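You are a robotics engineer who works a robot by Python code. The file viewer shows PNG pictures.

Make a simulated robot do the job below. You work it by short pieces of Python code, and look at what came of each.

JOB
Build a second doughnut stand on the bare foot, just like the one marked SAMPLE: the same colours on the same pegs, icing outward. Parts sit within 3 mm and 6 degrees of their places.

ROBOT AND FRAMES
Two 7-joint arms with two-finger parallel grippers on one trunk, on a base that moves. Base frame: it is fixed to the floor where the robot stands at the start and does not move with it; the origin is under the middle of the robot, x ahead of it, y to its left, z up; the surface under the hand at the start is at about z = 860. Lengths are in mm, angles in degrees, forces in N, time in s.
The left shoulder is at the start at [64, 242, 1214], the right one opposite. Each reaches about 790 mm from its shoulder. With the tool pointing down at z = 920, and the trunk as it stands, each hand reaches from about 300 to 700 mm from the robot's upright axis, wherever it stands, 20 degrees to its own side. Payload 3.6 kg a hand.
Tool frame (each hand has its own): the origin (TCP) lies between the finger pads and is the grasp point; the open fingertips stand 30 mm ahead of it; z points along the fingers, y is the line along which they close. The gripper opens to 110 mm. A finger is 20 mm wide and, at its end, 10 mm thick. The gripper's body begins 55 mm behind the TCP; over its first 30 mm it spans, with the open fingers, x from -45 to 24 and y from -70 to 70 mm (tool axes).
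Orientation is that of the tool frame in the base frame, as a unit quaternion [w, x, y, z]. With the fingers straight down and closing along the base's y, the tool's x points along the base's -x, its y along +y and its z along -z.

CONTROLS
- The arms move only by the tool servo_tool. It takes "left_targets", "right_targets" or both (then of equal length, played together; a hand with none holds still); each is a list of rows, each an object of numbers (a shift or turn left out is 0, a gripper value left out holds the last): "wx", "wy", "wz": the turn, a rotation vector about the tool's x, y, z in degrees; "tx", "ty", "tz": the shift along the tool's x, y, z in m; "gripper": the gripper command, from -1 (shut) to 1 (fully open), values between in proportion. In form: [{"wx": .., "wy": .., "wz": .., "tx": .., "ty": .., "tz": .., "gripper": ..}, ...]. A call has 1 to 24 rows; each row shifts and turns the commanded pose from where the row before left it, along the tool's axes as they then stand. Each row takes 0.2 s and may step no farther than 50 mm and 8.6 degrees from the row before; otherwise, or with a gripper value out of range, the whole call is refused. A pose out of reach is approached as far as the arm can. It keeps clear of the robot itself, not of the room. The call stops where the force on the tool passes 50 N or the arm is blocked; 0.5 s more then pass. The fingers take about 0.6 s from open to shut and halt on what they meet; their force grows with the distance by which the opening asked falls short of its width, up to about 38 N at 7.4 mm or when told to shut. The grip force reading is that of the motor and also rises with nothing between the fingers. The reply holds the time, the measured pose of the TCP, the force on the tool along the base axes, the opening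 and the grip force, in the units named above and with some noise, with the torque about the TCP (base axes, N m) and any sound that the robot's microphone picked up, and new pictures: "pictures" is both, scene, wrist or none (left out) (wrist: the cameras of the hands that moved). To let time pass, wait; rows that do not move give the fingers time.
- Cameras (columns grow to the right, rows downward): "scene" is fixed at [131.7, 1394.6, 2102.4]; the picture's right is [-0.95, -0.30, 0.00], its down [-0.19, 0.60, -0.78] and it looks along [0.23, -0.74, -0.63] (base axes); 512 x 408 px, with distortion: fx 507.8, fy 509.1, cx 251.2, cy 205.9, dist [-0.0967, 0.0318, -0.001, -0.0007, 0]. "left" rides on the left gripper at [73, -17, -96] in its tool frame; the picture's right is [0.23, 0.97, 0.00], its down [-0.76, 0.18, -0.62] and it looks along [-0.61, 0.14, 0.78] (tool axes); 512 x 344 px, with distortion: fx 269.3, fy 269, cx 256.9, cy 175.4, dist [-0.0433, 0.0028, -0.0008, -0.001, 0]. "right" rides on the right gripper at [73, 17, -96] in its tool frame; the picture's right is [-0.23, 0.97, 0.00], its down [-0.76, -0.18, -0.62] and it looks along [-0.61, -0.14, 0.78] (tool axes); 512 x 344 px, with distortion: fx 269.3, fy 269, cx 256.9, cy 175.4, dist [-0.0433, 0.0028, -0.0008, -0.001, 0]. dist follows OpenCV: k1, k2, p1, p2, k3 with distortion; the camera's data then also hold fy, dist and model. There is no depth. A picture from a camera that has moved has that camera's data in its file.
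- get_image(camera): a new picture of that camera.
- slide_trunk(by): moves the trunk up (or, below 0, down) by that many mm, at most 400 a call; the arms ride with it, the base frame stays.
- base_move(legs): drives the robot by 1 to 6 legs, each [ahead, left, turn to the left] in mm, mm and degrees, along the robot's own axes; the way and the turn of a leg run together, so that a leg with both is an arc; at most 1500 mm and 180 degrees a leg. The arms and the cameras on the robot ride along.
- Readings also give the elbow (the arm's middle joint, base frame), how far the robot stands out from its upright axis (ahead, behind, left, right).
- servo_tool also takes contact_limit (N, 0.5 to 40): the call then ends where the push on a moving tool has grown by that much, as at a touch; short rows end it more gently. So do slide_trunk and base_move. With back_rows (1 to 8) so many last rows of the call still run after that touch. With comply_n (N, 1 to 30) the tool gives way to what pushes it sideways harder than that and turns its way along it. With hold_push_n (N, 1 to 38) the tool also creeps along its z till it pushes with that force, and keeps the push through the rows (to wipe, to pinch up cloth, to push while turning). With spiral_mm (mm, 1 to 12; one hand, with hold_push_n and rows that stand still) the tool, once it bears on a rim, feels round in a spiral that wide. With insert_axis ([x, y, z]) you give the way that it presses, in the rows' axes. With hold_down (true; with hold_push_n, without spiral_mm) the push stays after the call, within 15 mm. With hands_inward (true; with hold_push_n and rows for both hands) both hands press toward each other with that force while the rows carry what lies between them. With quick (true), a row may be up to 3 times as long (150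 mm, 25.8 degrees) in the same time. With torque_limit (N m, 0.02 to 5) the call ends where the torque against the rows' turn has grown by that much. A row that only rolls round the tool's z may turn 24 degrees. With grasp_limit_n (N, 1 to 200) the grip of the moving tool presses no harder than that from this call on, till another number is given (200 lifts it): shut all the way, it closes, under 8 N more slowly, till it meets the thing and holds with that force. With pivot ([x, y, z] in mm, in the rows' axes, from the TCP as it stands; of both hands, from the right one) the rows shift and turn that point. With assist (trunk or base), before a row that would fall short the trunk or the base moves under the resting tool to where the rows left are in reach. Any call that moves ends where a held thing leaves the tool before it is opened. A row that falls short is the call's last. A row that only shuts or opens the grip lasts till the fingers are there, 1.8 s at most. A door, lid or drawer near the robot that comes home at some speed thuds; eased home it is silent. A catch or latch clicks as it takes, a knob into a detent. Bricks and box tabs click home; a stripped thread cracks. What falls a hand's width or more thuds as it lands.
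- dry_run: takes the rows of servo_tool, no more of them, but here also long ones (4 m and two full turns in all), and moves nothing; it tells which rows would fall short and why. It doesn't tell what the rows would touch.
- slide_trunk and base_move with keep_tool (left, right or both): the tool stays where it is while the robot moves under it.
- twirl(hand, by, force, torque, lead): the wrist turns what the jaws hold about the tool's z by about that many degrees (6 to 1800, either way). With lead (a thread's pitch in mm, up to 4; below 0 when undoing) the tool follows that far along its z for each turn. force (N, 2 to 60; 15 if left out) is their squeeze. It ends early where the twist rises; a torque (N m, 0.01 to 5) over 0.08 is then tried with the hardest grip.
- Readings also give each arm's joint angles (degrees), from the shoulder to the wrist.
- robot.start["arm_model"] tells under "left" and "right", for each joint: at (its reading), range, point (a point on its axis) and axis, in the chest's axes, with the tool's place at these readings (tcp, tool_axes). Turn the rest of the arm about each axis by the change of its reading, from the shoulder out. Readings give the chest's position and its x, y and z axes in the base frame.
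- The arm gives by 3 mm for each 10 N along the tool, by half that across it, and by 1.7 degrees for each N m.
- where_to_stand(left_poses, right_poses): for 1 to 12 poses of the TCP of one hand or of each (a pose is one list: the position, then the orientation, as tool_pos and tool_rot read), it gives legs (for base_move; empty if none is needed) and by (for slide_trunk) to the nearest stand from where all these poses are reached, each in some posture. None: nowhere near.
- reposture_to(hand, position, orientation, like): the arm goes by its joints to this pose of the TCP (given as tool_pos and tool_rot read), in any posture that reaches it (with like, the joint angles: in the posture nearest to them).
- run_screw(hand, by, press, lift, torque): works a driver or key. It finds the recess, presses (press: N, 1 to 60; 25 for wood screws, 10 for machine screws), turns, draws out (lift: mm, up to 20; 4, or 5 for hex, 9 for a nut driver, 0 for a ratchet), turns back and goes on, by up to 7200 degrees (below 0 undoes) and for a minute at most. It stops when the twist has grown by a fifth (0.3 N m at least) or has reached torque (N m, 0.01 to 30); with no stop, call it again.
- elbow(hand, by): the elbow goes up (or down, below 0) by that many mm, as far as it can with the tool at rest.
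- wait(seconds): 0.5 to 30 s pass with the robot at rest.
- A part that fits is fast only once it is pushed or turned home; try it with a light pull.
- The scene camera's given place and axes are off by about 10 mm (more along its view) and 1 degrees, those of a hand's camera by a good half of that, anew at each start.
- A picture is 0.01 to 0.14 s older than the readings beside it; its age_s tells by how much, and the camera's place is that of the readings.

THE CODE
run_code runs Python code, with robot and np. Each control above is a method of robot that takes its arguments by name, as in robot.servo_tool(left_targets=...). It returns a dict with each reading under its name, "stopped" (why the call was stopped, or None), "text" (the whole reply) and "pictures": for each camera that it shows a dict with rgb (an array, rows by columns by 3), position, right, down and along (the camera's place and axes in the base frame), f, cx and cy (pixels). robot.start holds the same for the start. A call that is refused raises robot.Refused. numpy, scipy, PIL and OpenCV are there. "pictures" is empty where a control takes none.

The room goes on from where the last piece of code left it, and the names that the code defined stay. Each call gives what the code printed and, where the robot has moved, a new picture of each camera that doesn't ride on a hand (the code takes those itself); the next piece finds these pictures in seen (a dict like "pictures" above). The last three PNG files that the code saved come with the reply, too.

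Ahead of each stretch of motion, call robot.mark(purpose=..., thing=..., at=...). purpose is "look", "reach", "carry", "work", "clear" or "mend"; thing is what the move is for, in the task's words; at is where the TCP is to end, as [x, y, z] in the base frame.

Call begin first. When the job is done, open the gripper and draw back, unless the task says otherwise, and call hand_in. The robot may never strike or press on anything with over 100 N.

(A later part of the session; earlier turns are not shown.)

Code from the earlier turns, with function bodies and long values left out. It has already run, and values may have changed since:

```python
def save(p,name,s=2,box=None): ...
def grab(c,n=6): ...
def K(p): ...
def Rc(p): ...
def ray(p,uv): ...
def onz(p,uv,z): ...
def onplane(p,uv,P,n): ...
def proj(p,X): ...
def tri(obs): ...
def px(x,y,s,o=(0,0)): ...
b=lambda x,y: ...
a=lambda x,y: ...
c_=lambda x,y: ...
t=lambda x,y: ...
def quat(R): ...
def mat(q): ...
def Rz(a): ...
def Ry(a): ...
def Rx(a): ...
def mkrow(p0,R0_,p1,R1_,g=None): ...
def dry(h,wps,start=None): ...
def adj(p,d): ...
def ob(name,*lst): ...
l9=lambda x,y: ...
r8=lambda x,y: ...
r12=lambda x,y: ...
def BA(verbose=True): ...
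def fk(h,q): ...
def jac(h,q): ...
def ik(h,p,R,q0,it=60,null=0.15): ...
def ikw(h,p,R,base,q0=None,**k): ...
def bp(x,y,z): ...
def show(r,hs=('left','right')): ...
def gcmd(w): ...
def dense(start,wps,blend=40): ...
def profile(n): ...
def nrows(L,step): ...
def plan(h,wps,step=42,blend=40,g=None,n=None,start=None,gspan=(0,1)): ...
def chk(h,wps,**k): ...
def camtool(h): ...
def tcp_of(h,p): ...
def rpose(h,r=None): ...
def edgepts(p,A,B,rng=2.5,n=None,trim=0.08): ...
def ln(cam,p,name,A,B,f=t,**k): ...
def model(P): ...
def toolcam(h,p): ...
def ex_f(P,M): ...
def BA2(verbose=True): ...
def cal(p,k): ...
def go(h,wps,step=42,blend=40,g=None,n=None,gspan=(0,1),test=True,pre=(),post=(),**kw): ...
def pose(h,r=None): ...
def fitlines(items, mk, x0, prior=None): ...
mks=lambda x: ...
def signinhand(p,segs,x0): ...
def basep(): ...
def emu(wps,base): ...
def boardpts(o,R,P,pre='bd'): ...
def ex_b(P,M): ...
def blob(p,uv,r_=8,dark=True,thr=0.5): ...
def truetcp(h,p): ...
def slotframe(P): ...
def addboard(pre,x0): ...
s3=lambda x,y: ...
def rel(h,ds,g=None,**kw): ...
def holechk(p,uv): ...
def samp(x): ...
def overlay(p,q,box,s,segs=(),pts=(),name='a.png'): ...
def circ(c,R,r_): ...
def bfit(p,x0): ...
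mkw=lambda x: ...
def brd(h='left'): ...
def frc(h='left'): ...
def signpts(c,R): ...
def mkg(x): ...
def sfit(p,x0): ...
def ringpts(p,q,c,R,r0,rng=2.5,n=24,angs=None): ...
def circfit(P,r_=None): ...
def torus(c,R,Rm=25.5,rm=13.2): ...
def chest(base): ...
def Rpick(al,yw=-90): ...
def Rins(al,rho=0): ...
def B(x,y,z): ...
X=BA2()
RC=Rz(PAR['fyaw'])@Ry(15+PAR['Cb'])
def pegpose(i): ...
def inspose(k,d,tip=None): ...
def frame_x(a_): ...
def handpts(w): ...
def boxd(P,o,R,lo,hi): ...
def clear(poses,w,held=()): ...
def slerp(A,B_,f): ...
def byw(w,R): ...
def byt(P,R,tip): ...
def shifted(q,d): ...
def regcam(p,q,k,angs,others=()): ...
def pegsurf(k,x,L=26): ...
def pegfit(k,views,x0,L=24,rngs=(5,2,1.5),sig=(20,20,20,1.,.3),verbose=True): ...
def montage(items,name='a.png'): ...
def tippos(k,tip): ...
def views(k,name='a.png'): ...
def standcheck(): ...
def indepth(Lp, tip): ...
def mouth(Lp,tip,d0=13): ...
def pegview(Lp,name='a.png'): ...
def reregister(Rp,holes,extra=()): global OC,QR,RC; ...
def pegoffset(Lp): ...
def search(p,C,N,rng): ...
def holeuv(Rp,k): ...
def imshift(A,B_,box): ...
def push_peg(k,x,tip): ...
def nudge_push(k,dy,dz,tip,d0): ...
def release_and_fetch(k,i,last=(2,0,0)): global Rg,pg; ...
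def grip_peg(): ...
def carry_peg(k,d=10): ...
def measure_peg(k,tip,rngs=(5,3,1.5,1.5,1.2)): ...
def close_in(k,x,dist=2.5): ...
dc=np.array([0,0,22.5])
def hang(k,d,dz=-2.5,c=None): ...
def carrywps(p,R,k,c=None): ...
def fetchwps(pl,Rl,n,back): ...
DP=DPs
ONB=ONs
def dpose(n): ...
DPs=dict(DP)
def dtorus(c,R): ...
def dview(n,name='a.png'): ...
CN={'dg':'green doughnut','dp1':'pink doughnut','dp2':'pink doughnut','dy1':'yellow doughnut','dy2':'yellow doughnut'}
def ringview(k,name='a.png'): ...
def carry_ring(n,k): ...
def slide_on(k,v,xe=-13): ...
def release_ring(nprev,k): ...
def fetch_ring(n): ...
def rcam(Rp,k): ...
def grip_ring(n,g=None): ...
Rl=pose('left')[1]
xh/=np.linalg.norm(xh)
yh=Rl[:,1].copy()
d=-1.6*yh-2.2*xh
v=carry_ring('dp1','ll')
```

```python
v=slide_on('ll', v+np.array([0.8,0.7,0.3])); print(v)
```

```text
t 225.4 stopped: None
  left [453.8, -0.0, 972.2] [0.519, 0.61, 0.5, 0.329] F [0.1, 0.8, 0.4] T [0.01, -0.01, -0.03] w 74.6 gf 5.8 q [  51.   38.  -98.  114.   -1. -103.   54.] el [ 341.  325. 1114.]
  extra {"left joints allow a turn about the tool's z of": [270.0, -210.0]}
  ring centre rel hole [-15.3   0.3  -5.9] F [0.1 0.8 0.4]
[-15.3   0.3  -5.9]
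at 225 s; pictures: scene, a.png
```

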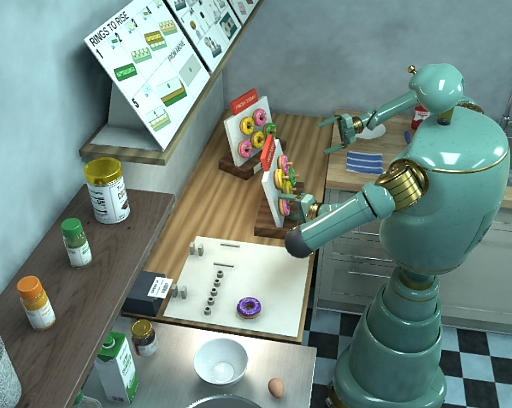

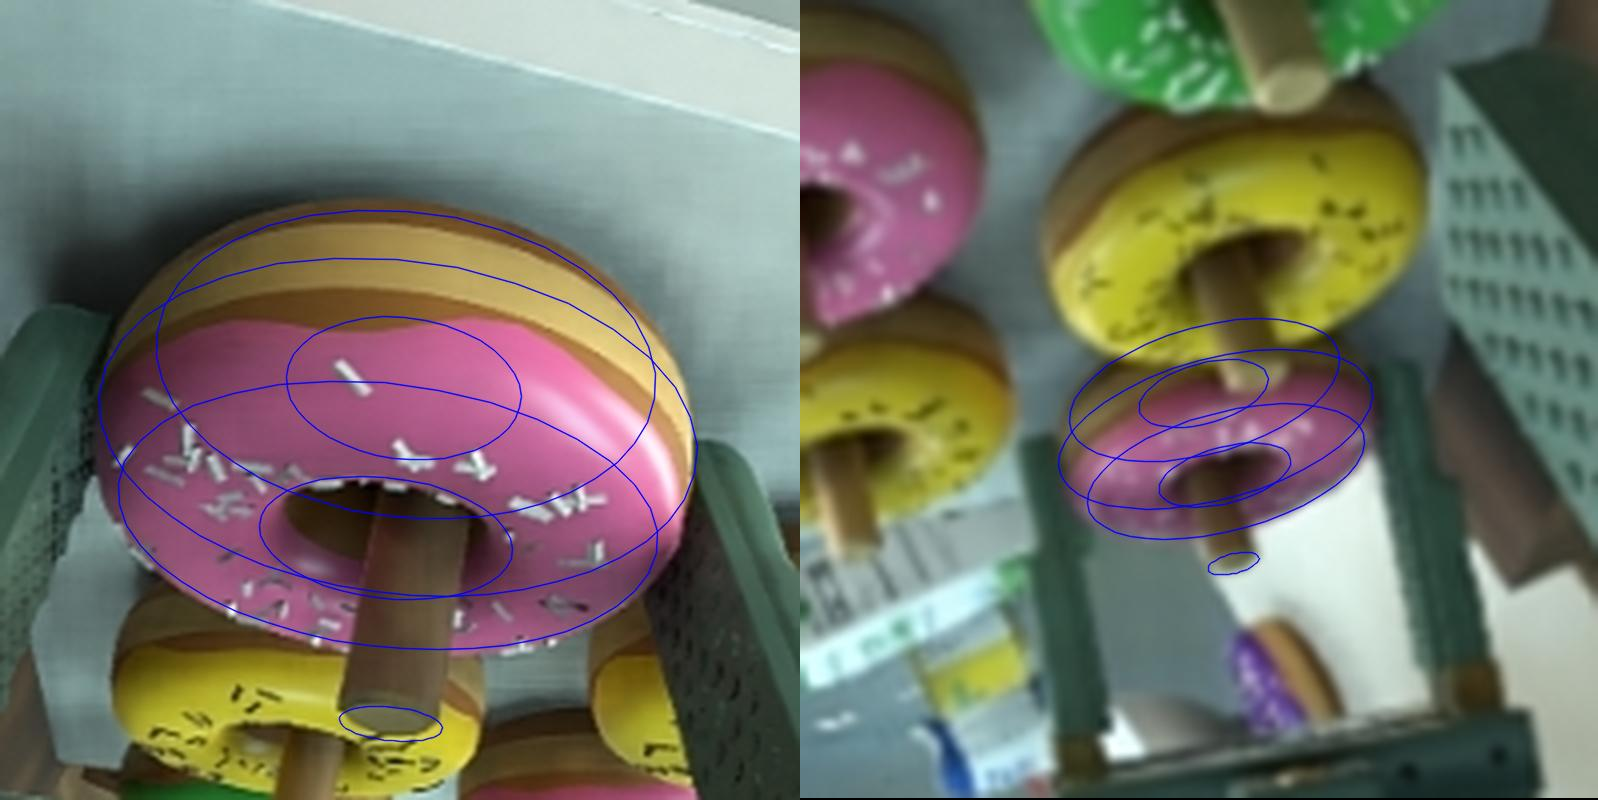

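```python
r=rel('left',[RC@[1.4,0,0.2]]*2,contact_limit=3); v=ringview('ll')
```

```text
t 226.4 stopped: stopped in row 2 (left hand): the force on the tool changed by as much as was asked; the commanded pose now lies on the row's line, as far along as the tool got
  left [453.4, -1.2, 971.7] [0.519, 0.611, 0.5, 0.327] F [-1.1, -0.9, 0.9] T [0.0, 0.02, -0.02] w 74.6 gf 6.2 q [  51.   38.  -98.  114.   -1. -103.   54.] el [ 341.  325. 1114.]
  extra {"left joints allow a turn about the tool's z of": [270.0, -210.0], 'stopped in row 2 (left hand)': "the force on the tool changed by as much as was asked; the commanded pose now lies on the row's line, as far along as the tool got"}
  ring centre rel hole [-15.2  -0.3  -6.1] F [-1.4 -0.8  0.5]
at 226 s; pictures: scene, a.png
```

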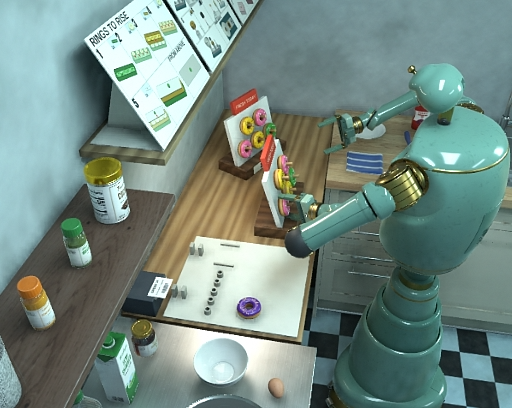

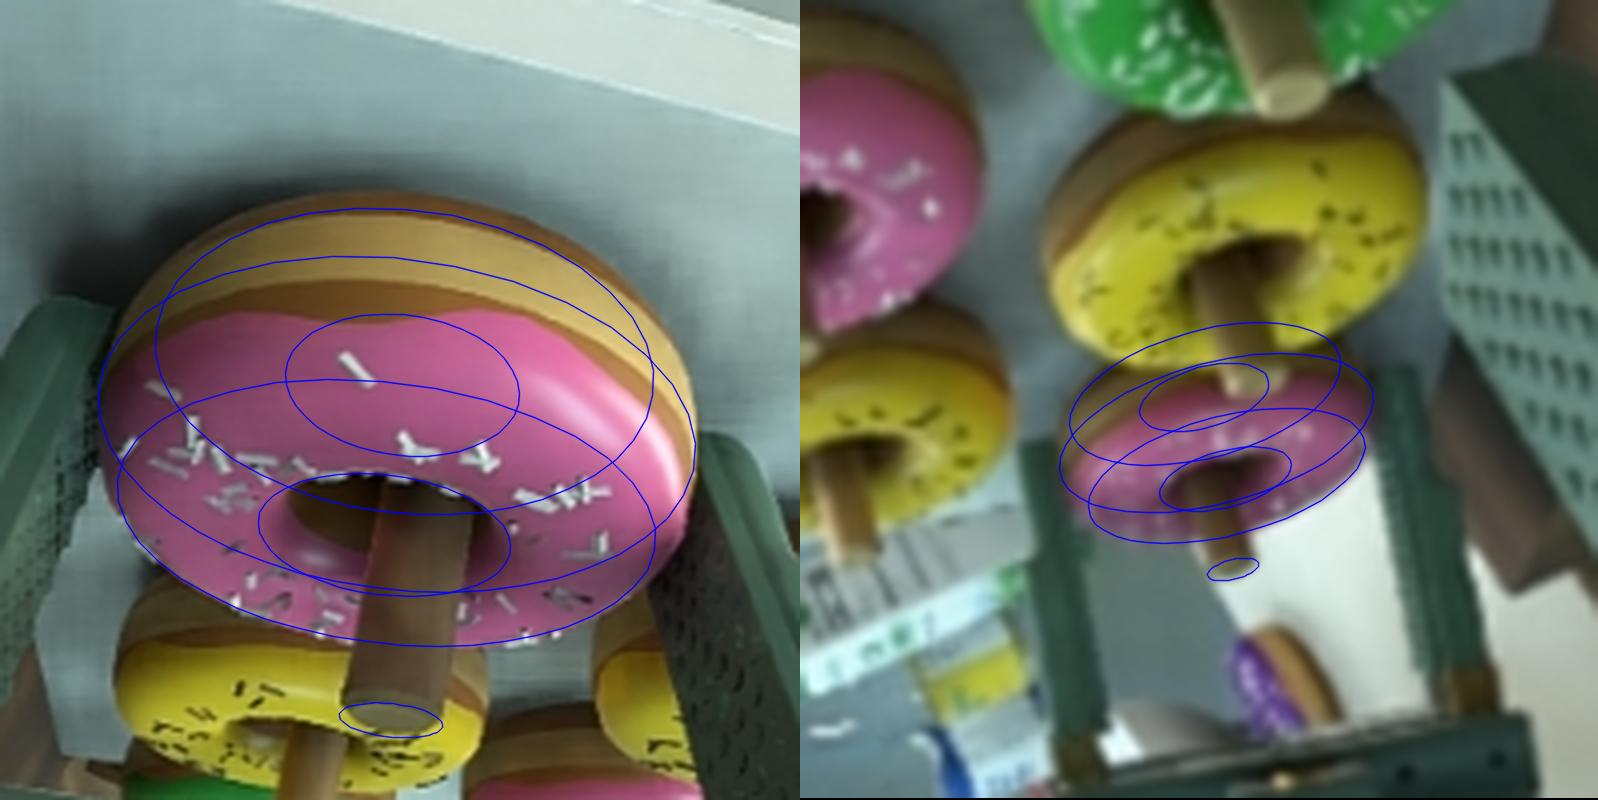

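```python
pl,Rl=pose('left')
end=byt(B(-100,215,105),Rl,dc)
w=[(pl-64*RC[:,0],Rl),end]
rows,ps=plan('left',w,step=40,blend=20)[:2]
print(end[0], clear(ps[1:],86))
print(robot.dry_run(left_targets=rows)['text'])
```

```text
[ 361.9  113.3 1009.9] {'foot': (19, 0), 'ringul': (24, 0), 'pegll': (31, 0)}
every row is in reach
at 226 s; pictures: scene
```

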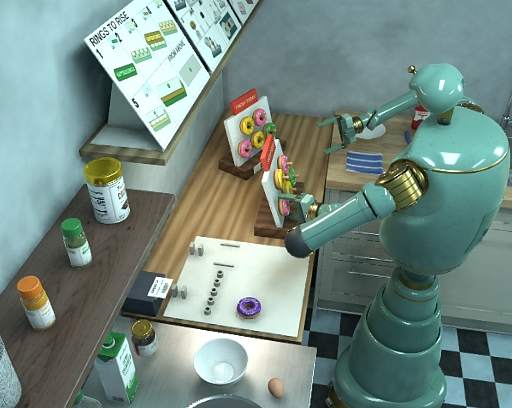

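```python
ONB['ll']=True
robot.mark(purpose='clear',thing=CN['dp1'],at=[float(a) for a in end[0]])
r=show(robot.servo_tool(left_targets=[{'gripper':gcmd(86)}]),('left',))
pl,Rl=pose('left')
r=go('left',[(pl-64*RC[:,0],Rl),end],step=40,blend=20,g=110,gspan=(0.6,1))
Lp=grab('left',3); Rp=grab('right',3)
save(Lp,'a.png',3); save(Rp,'b.png',5,(160,0,420,200))
```

```text
t 226.9 stopped: None
  left [455.0, 0.4, 971.6] [0.519, 0.611, 0.5, 0.327] F [0.5, -0.7, 0.5] T [-0.03, 0.01, 0.0] w 85.8 gf 0.0 q [  51.   38.  -98.  114.   -1. -103.   54.] el [ 341.  325. 1114.]
  extra {'left_mean force': [-0.19, -0.26, 0.34], 'right_mean force': [0.19, -0.39, 0.04], "left joints allow a turn about the tool's z of": [270.0, -210.0]}
t 228.8 stopped: None
  left [362.0, 113.2, 1010.6] [0.518, 0.613, 0.5, 0.326] F [-0.4, -0.4, -0.6] T [0.02, -0.01, 0.03] w 109.8 gf 0.1 q [  41.   58. -104.  140.  -12. -115.   58.] el [ 295.  430. 1141.]
  extra {"left joints allow a turn about the tool's z of": [280.0, -240.0]}
at 229 s; pictures: scene, a.png, b.png
```

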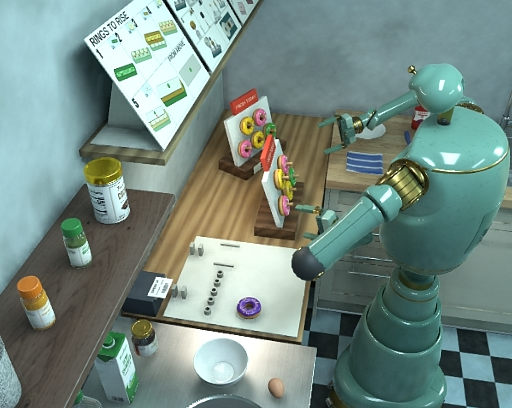

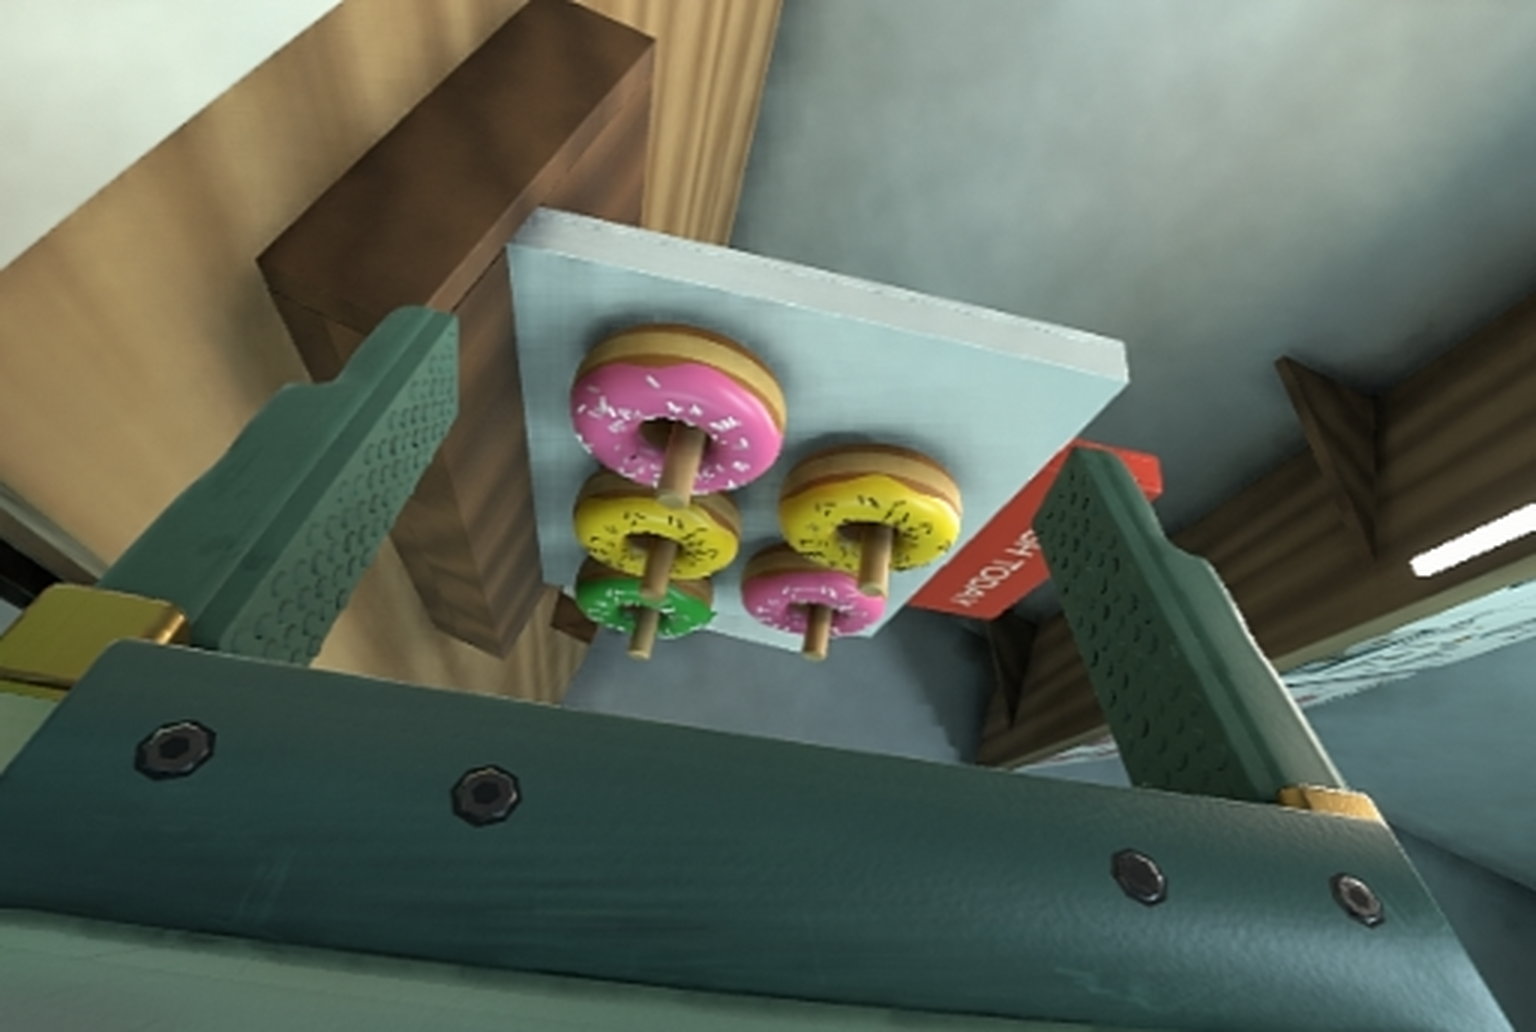

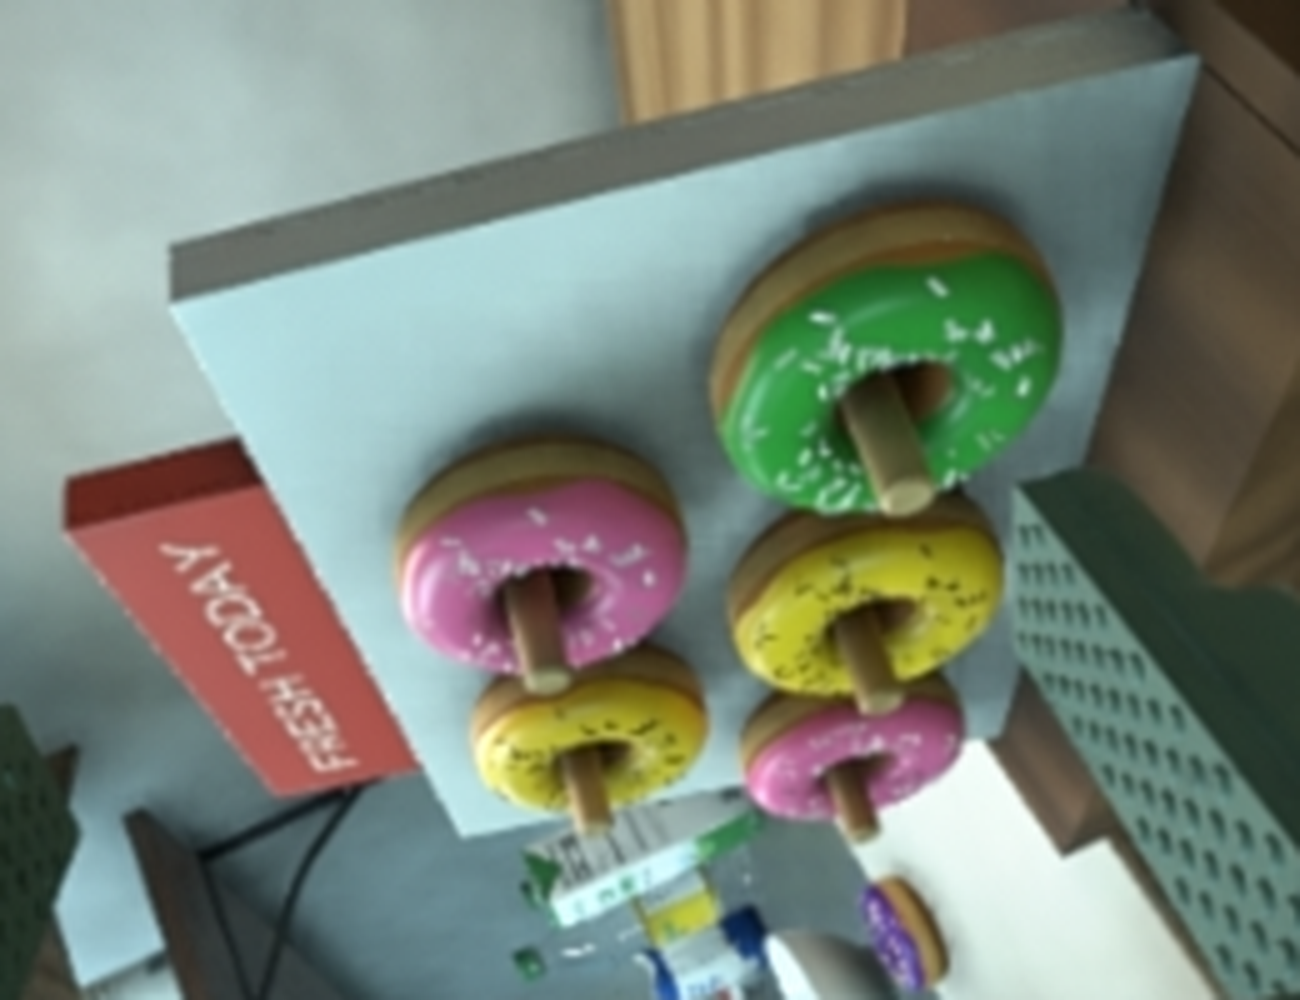

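```python
segs=[]
for k in ('ul','ur','ll','lm','lr'):
    segs+=dtorus(X['C'+k]+RC@[-15,0,-5.5],RC)+[circ(X['C'+k]+RC@[-50,0,-3],RC,6)]
Lp=grab('left',5); Rp=grab('right',5); Sp=grab('scene',6)
overlay(Lp,cal(Lp,'l'),(170,90,340,230),7,segs,name='a.png')
overlay(Rp,rcam(Rp,'lm')[0],(225,30,385,175),7,segs,name='b.png')
save(Sp,'c.png',7,(205,80,335,245))
```

```text
at 229 s; pictures: a.png, b.png, c.png
```

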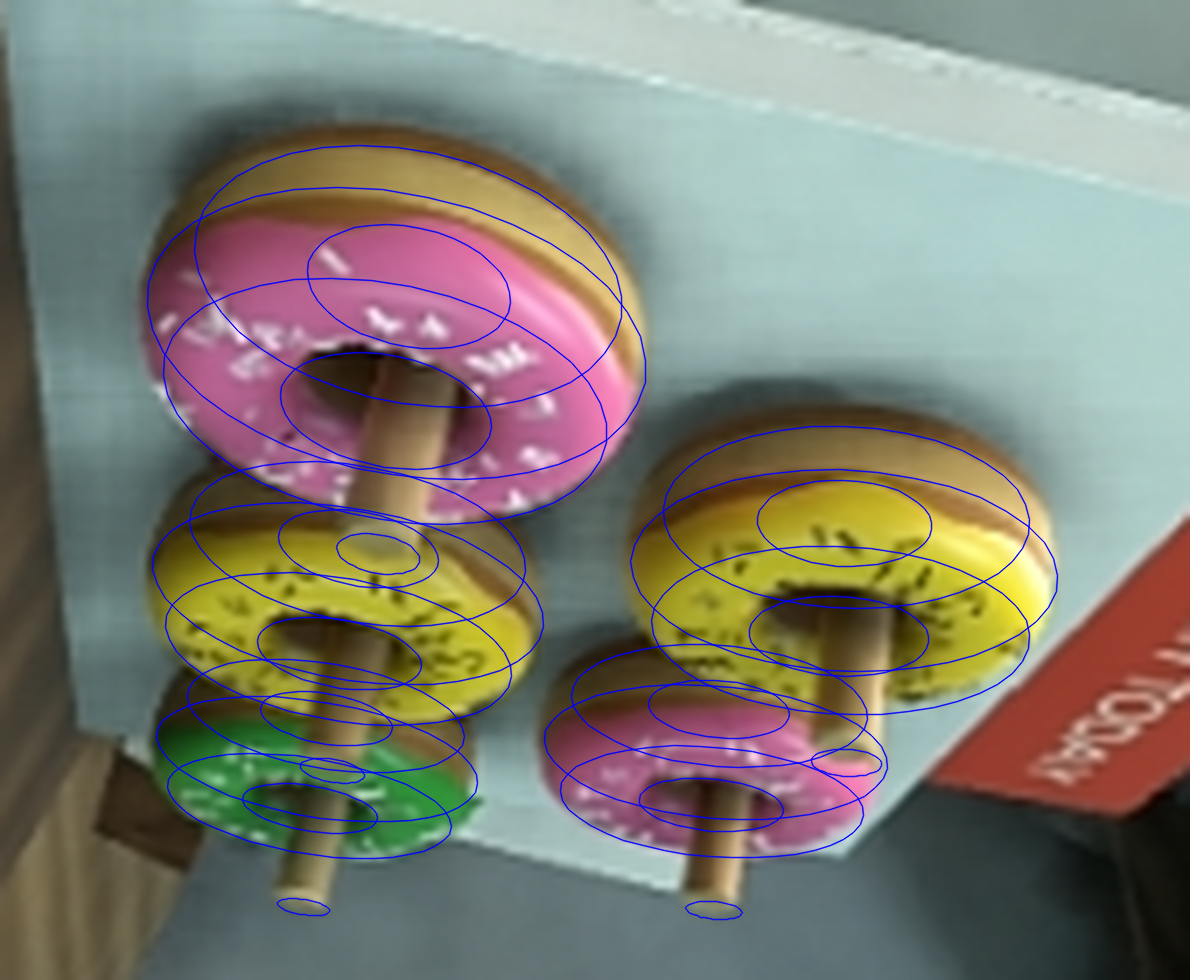

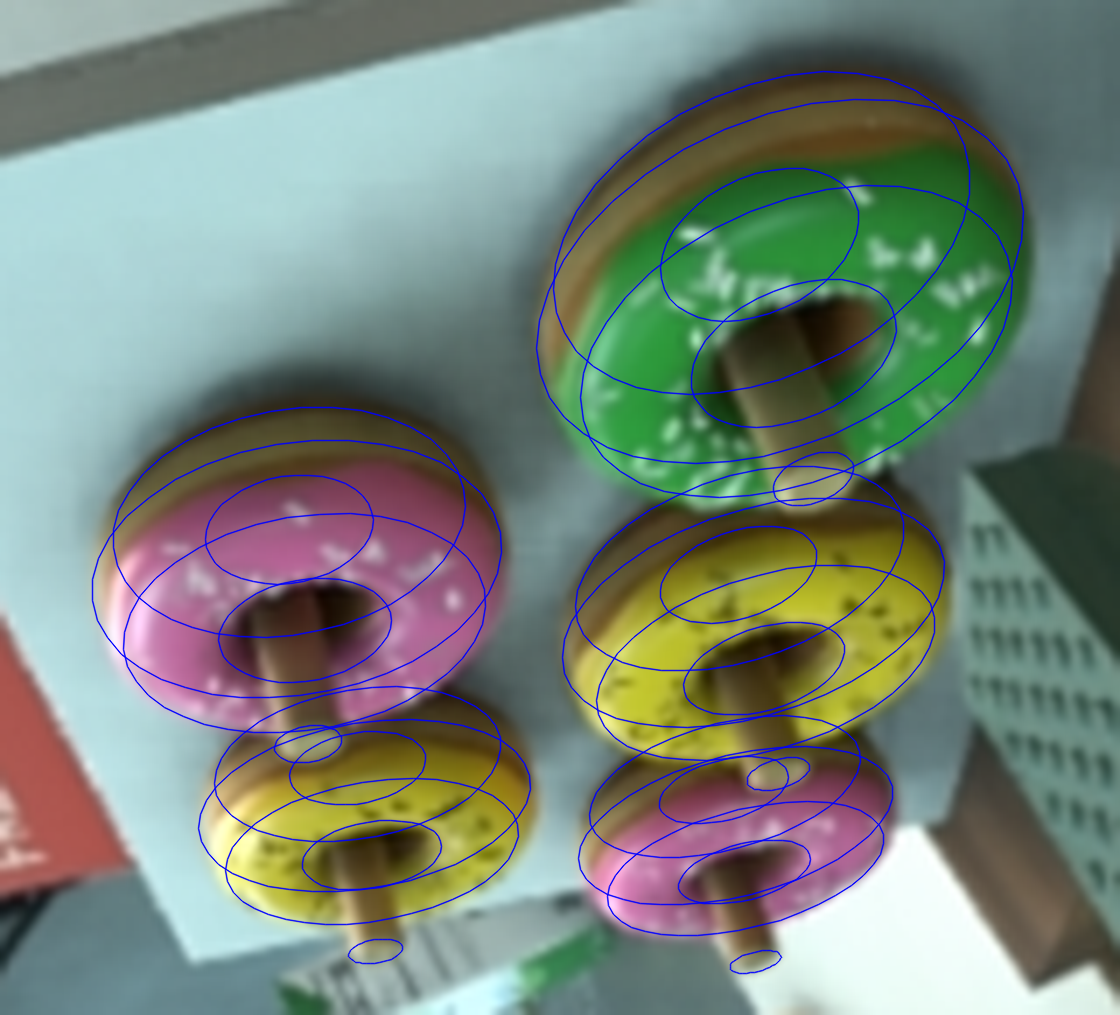

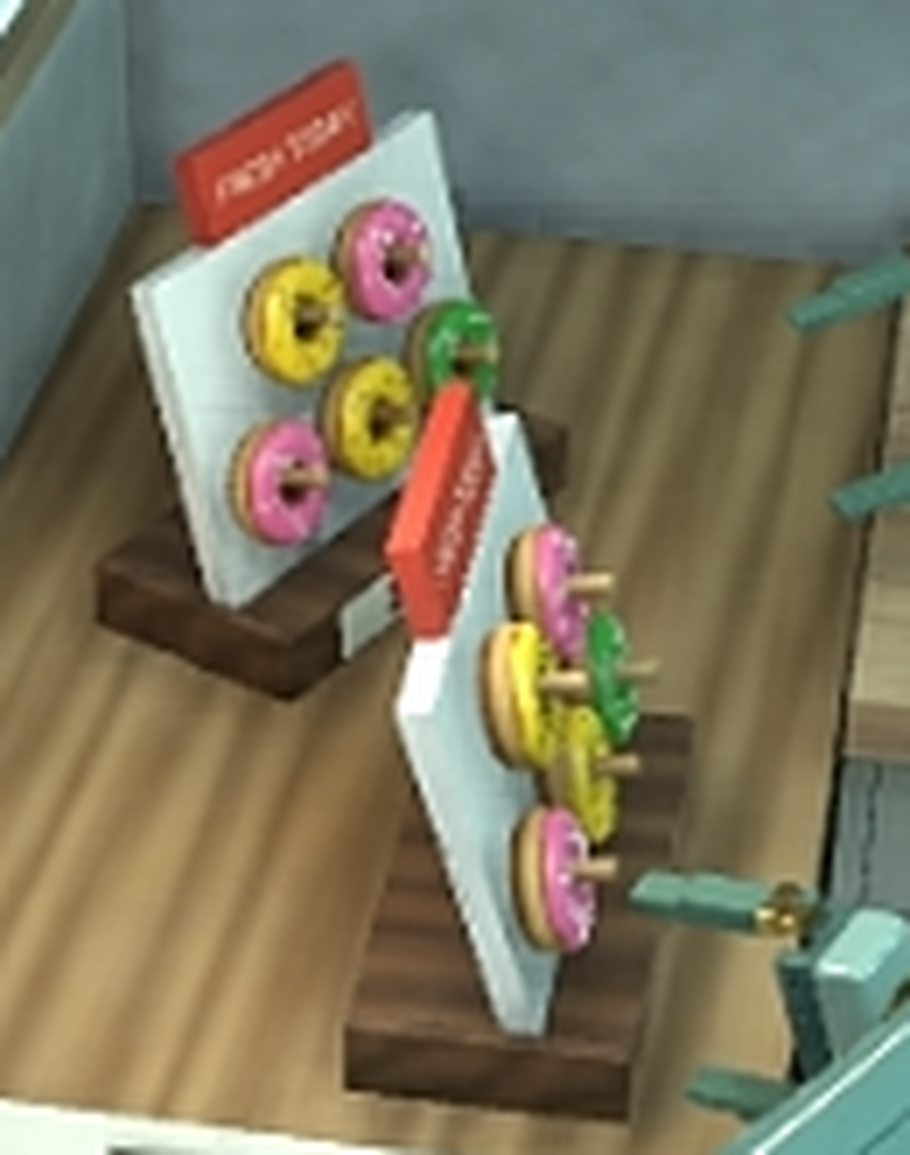

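Request:
hand_in()

```text
Handed in.
```

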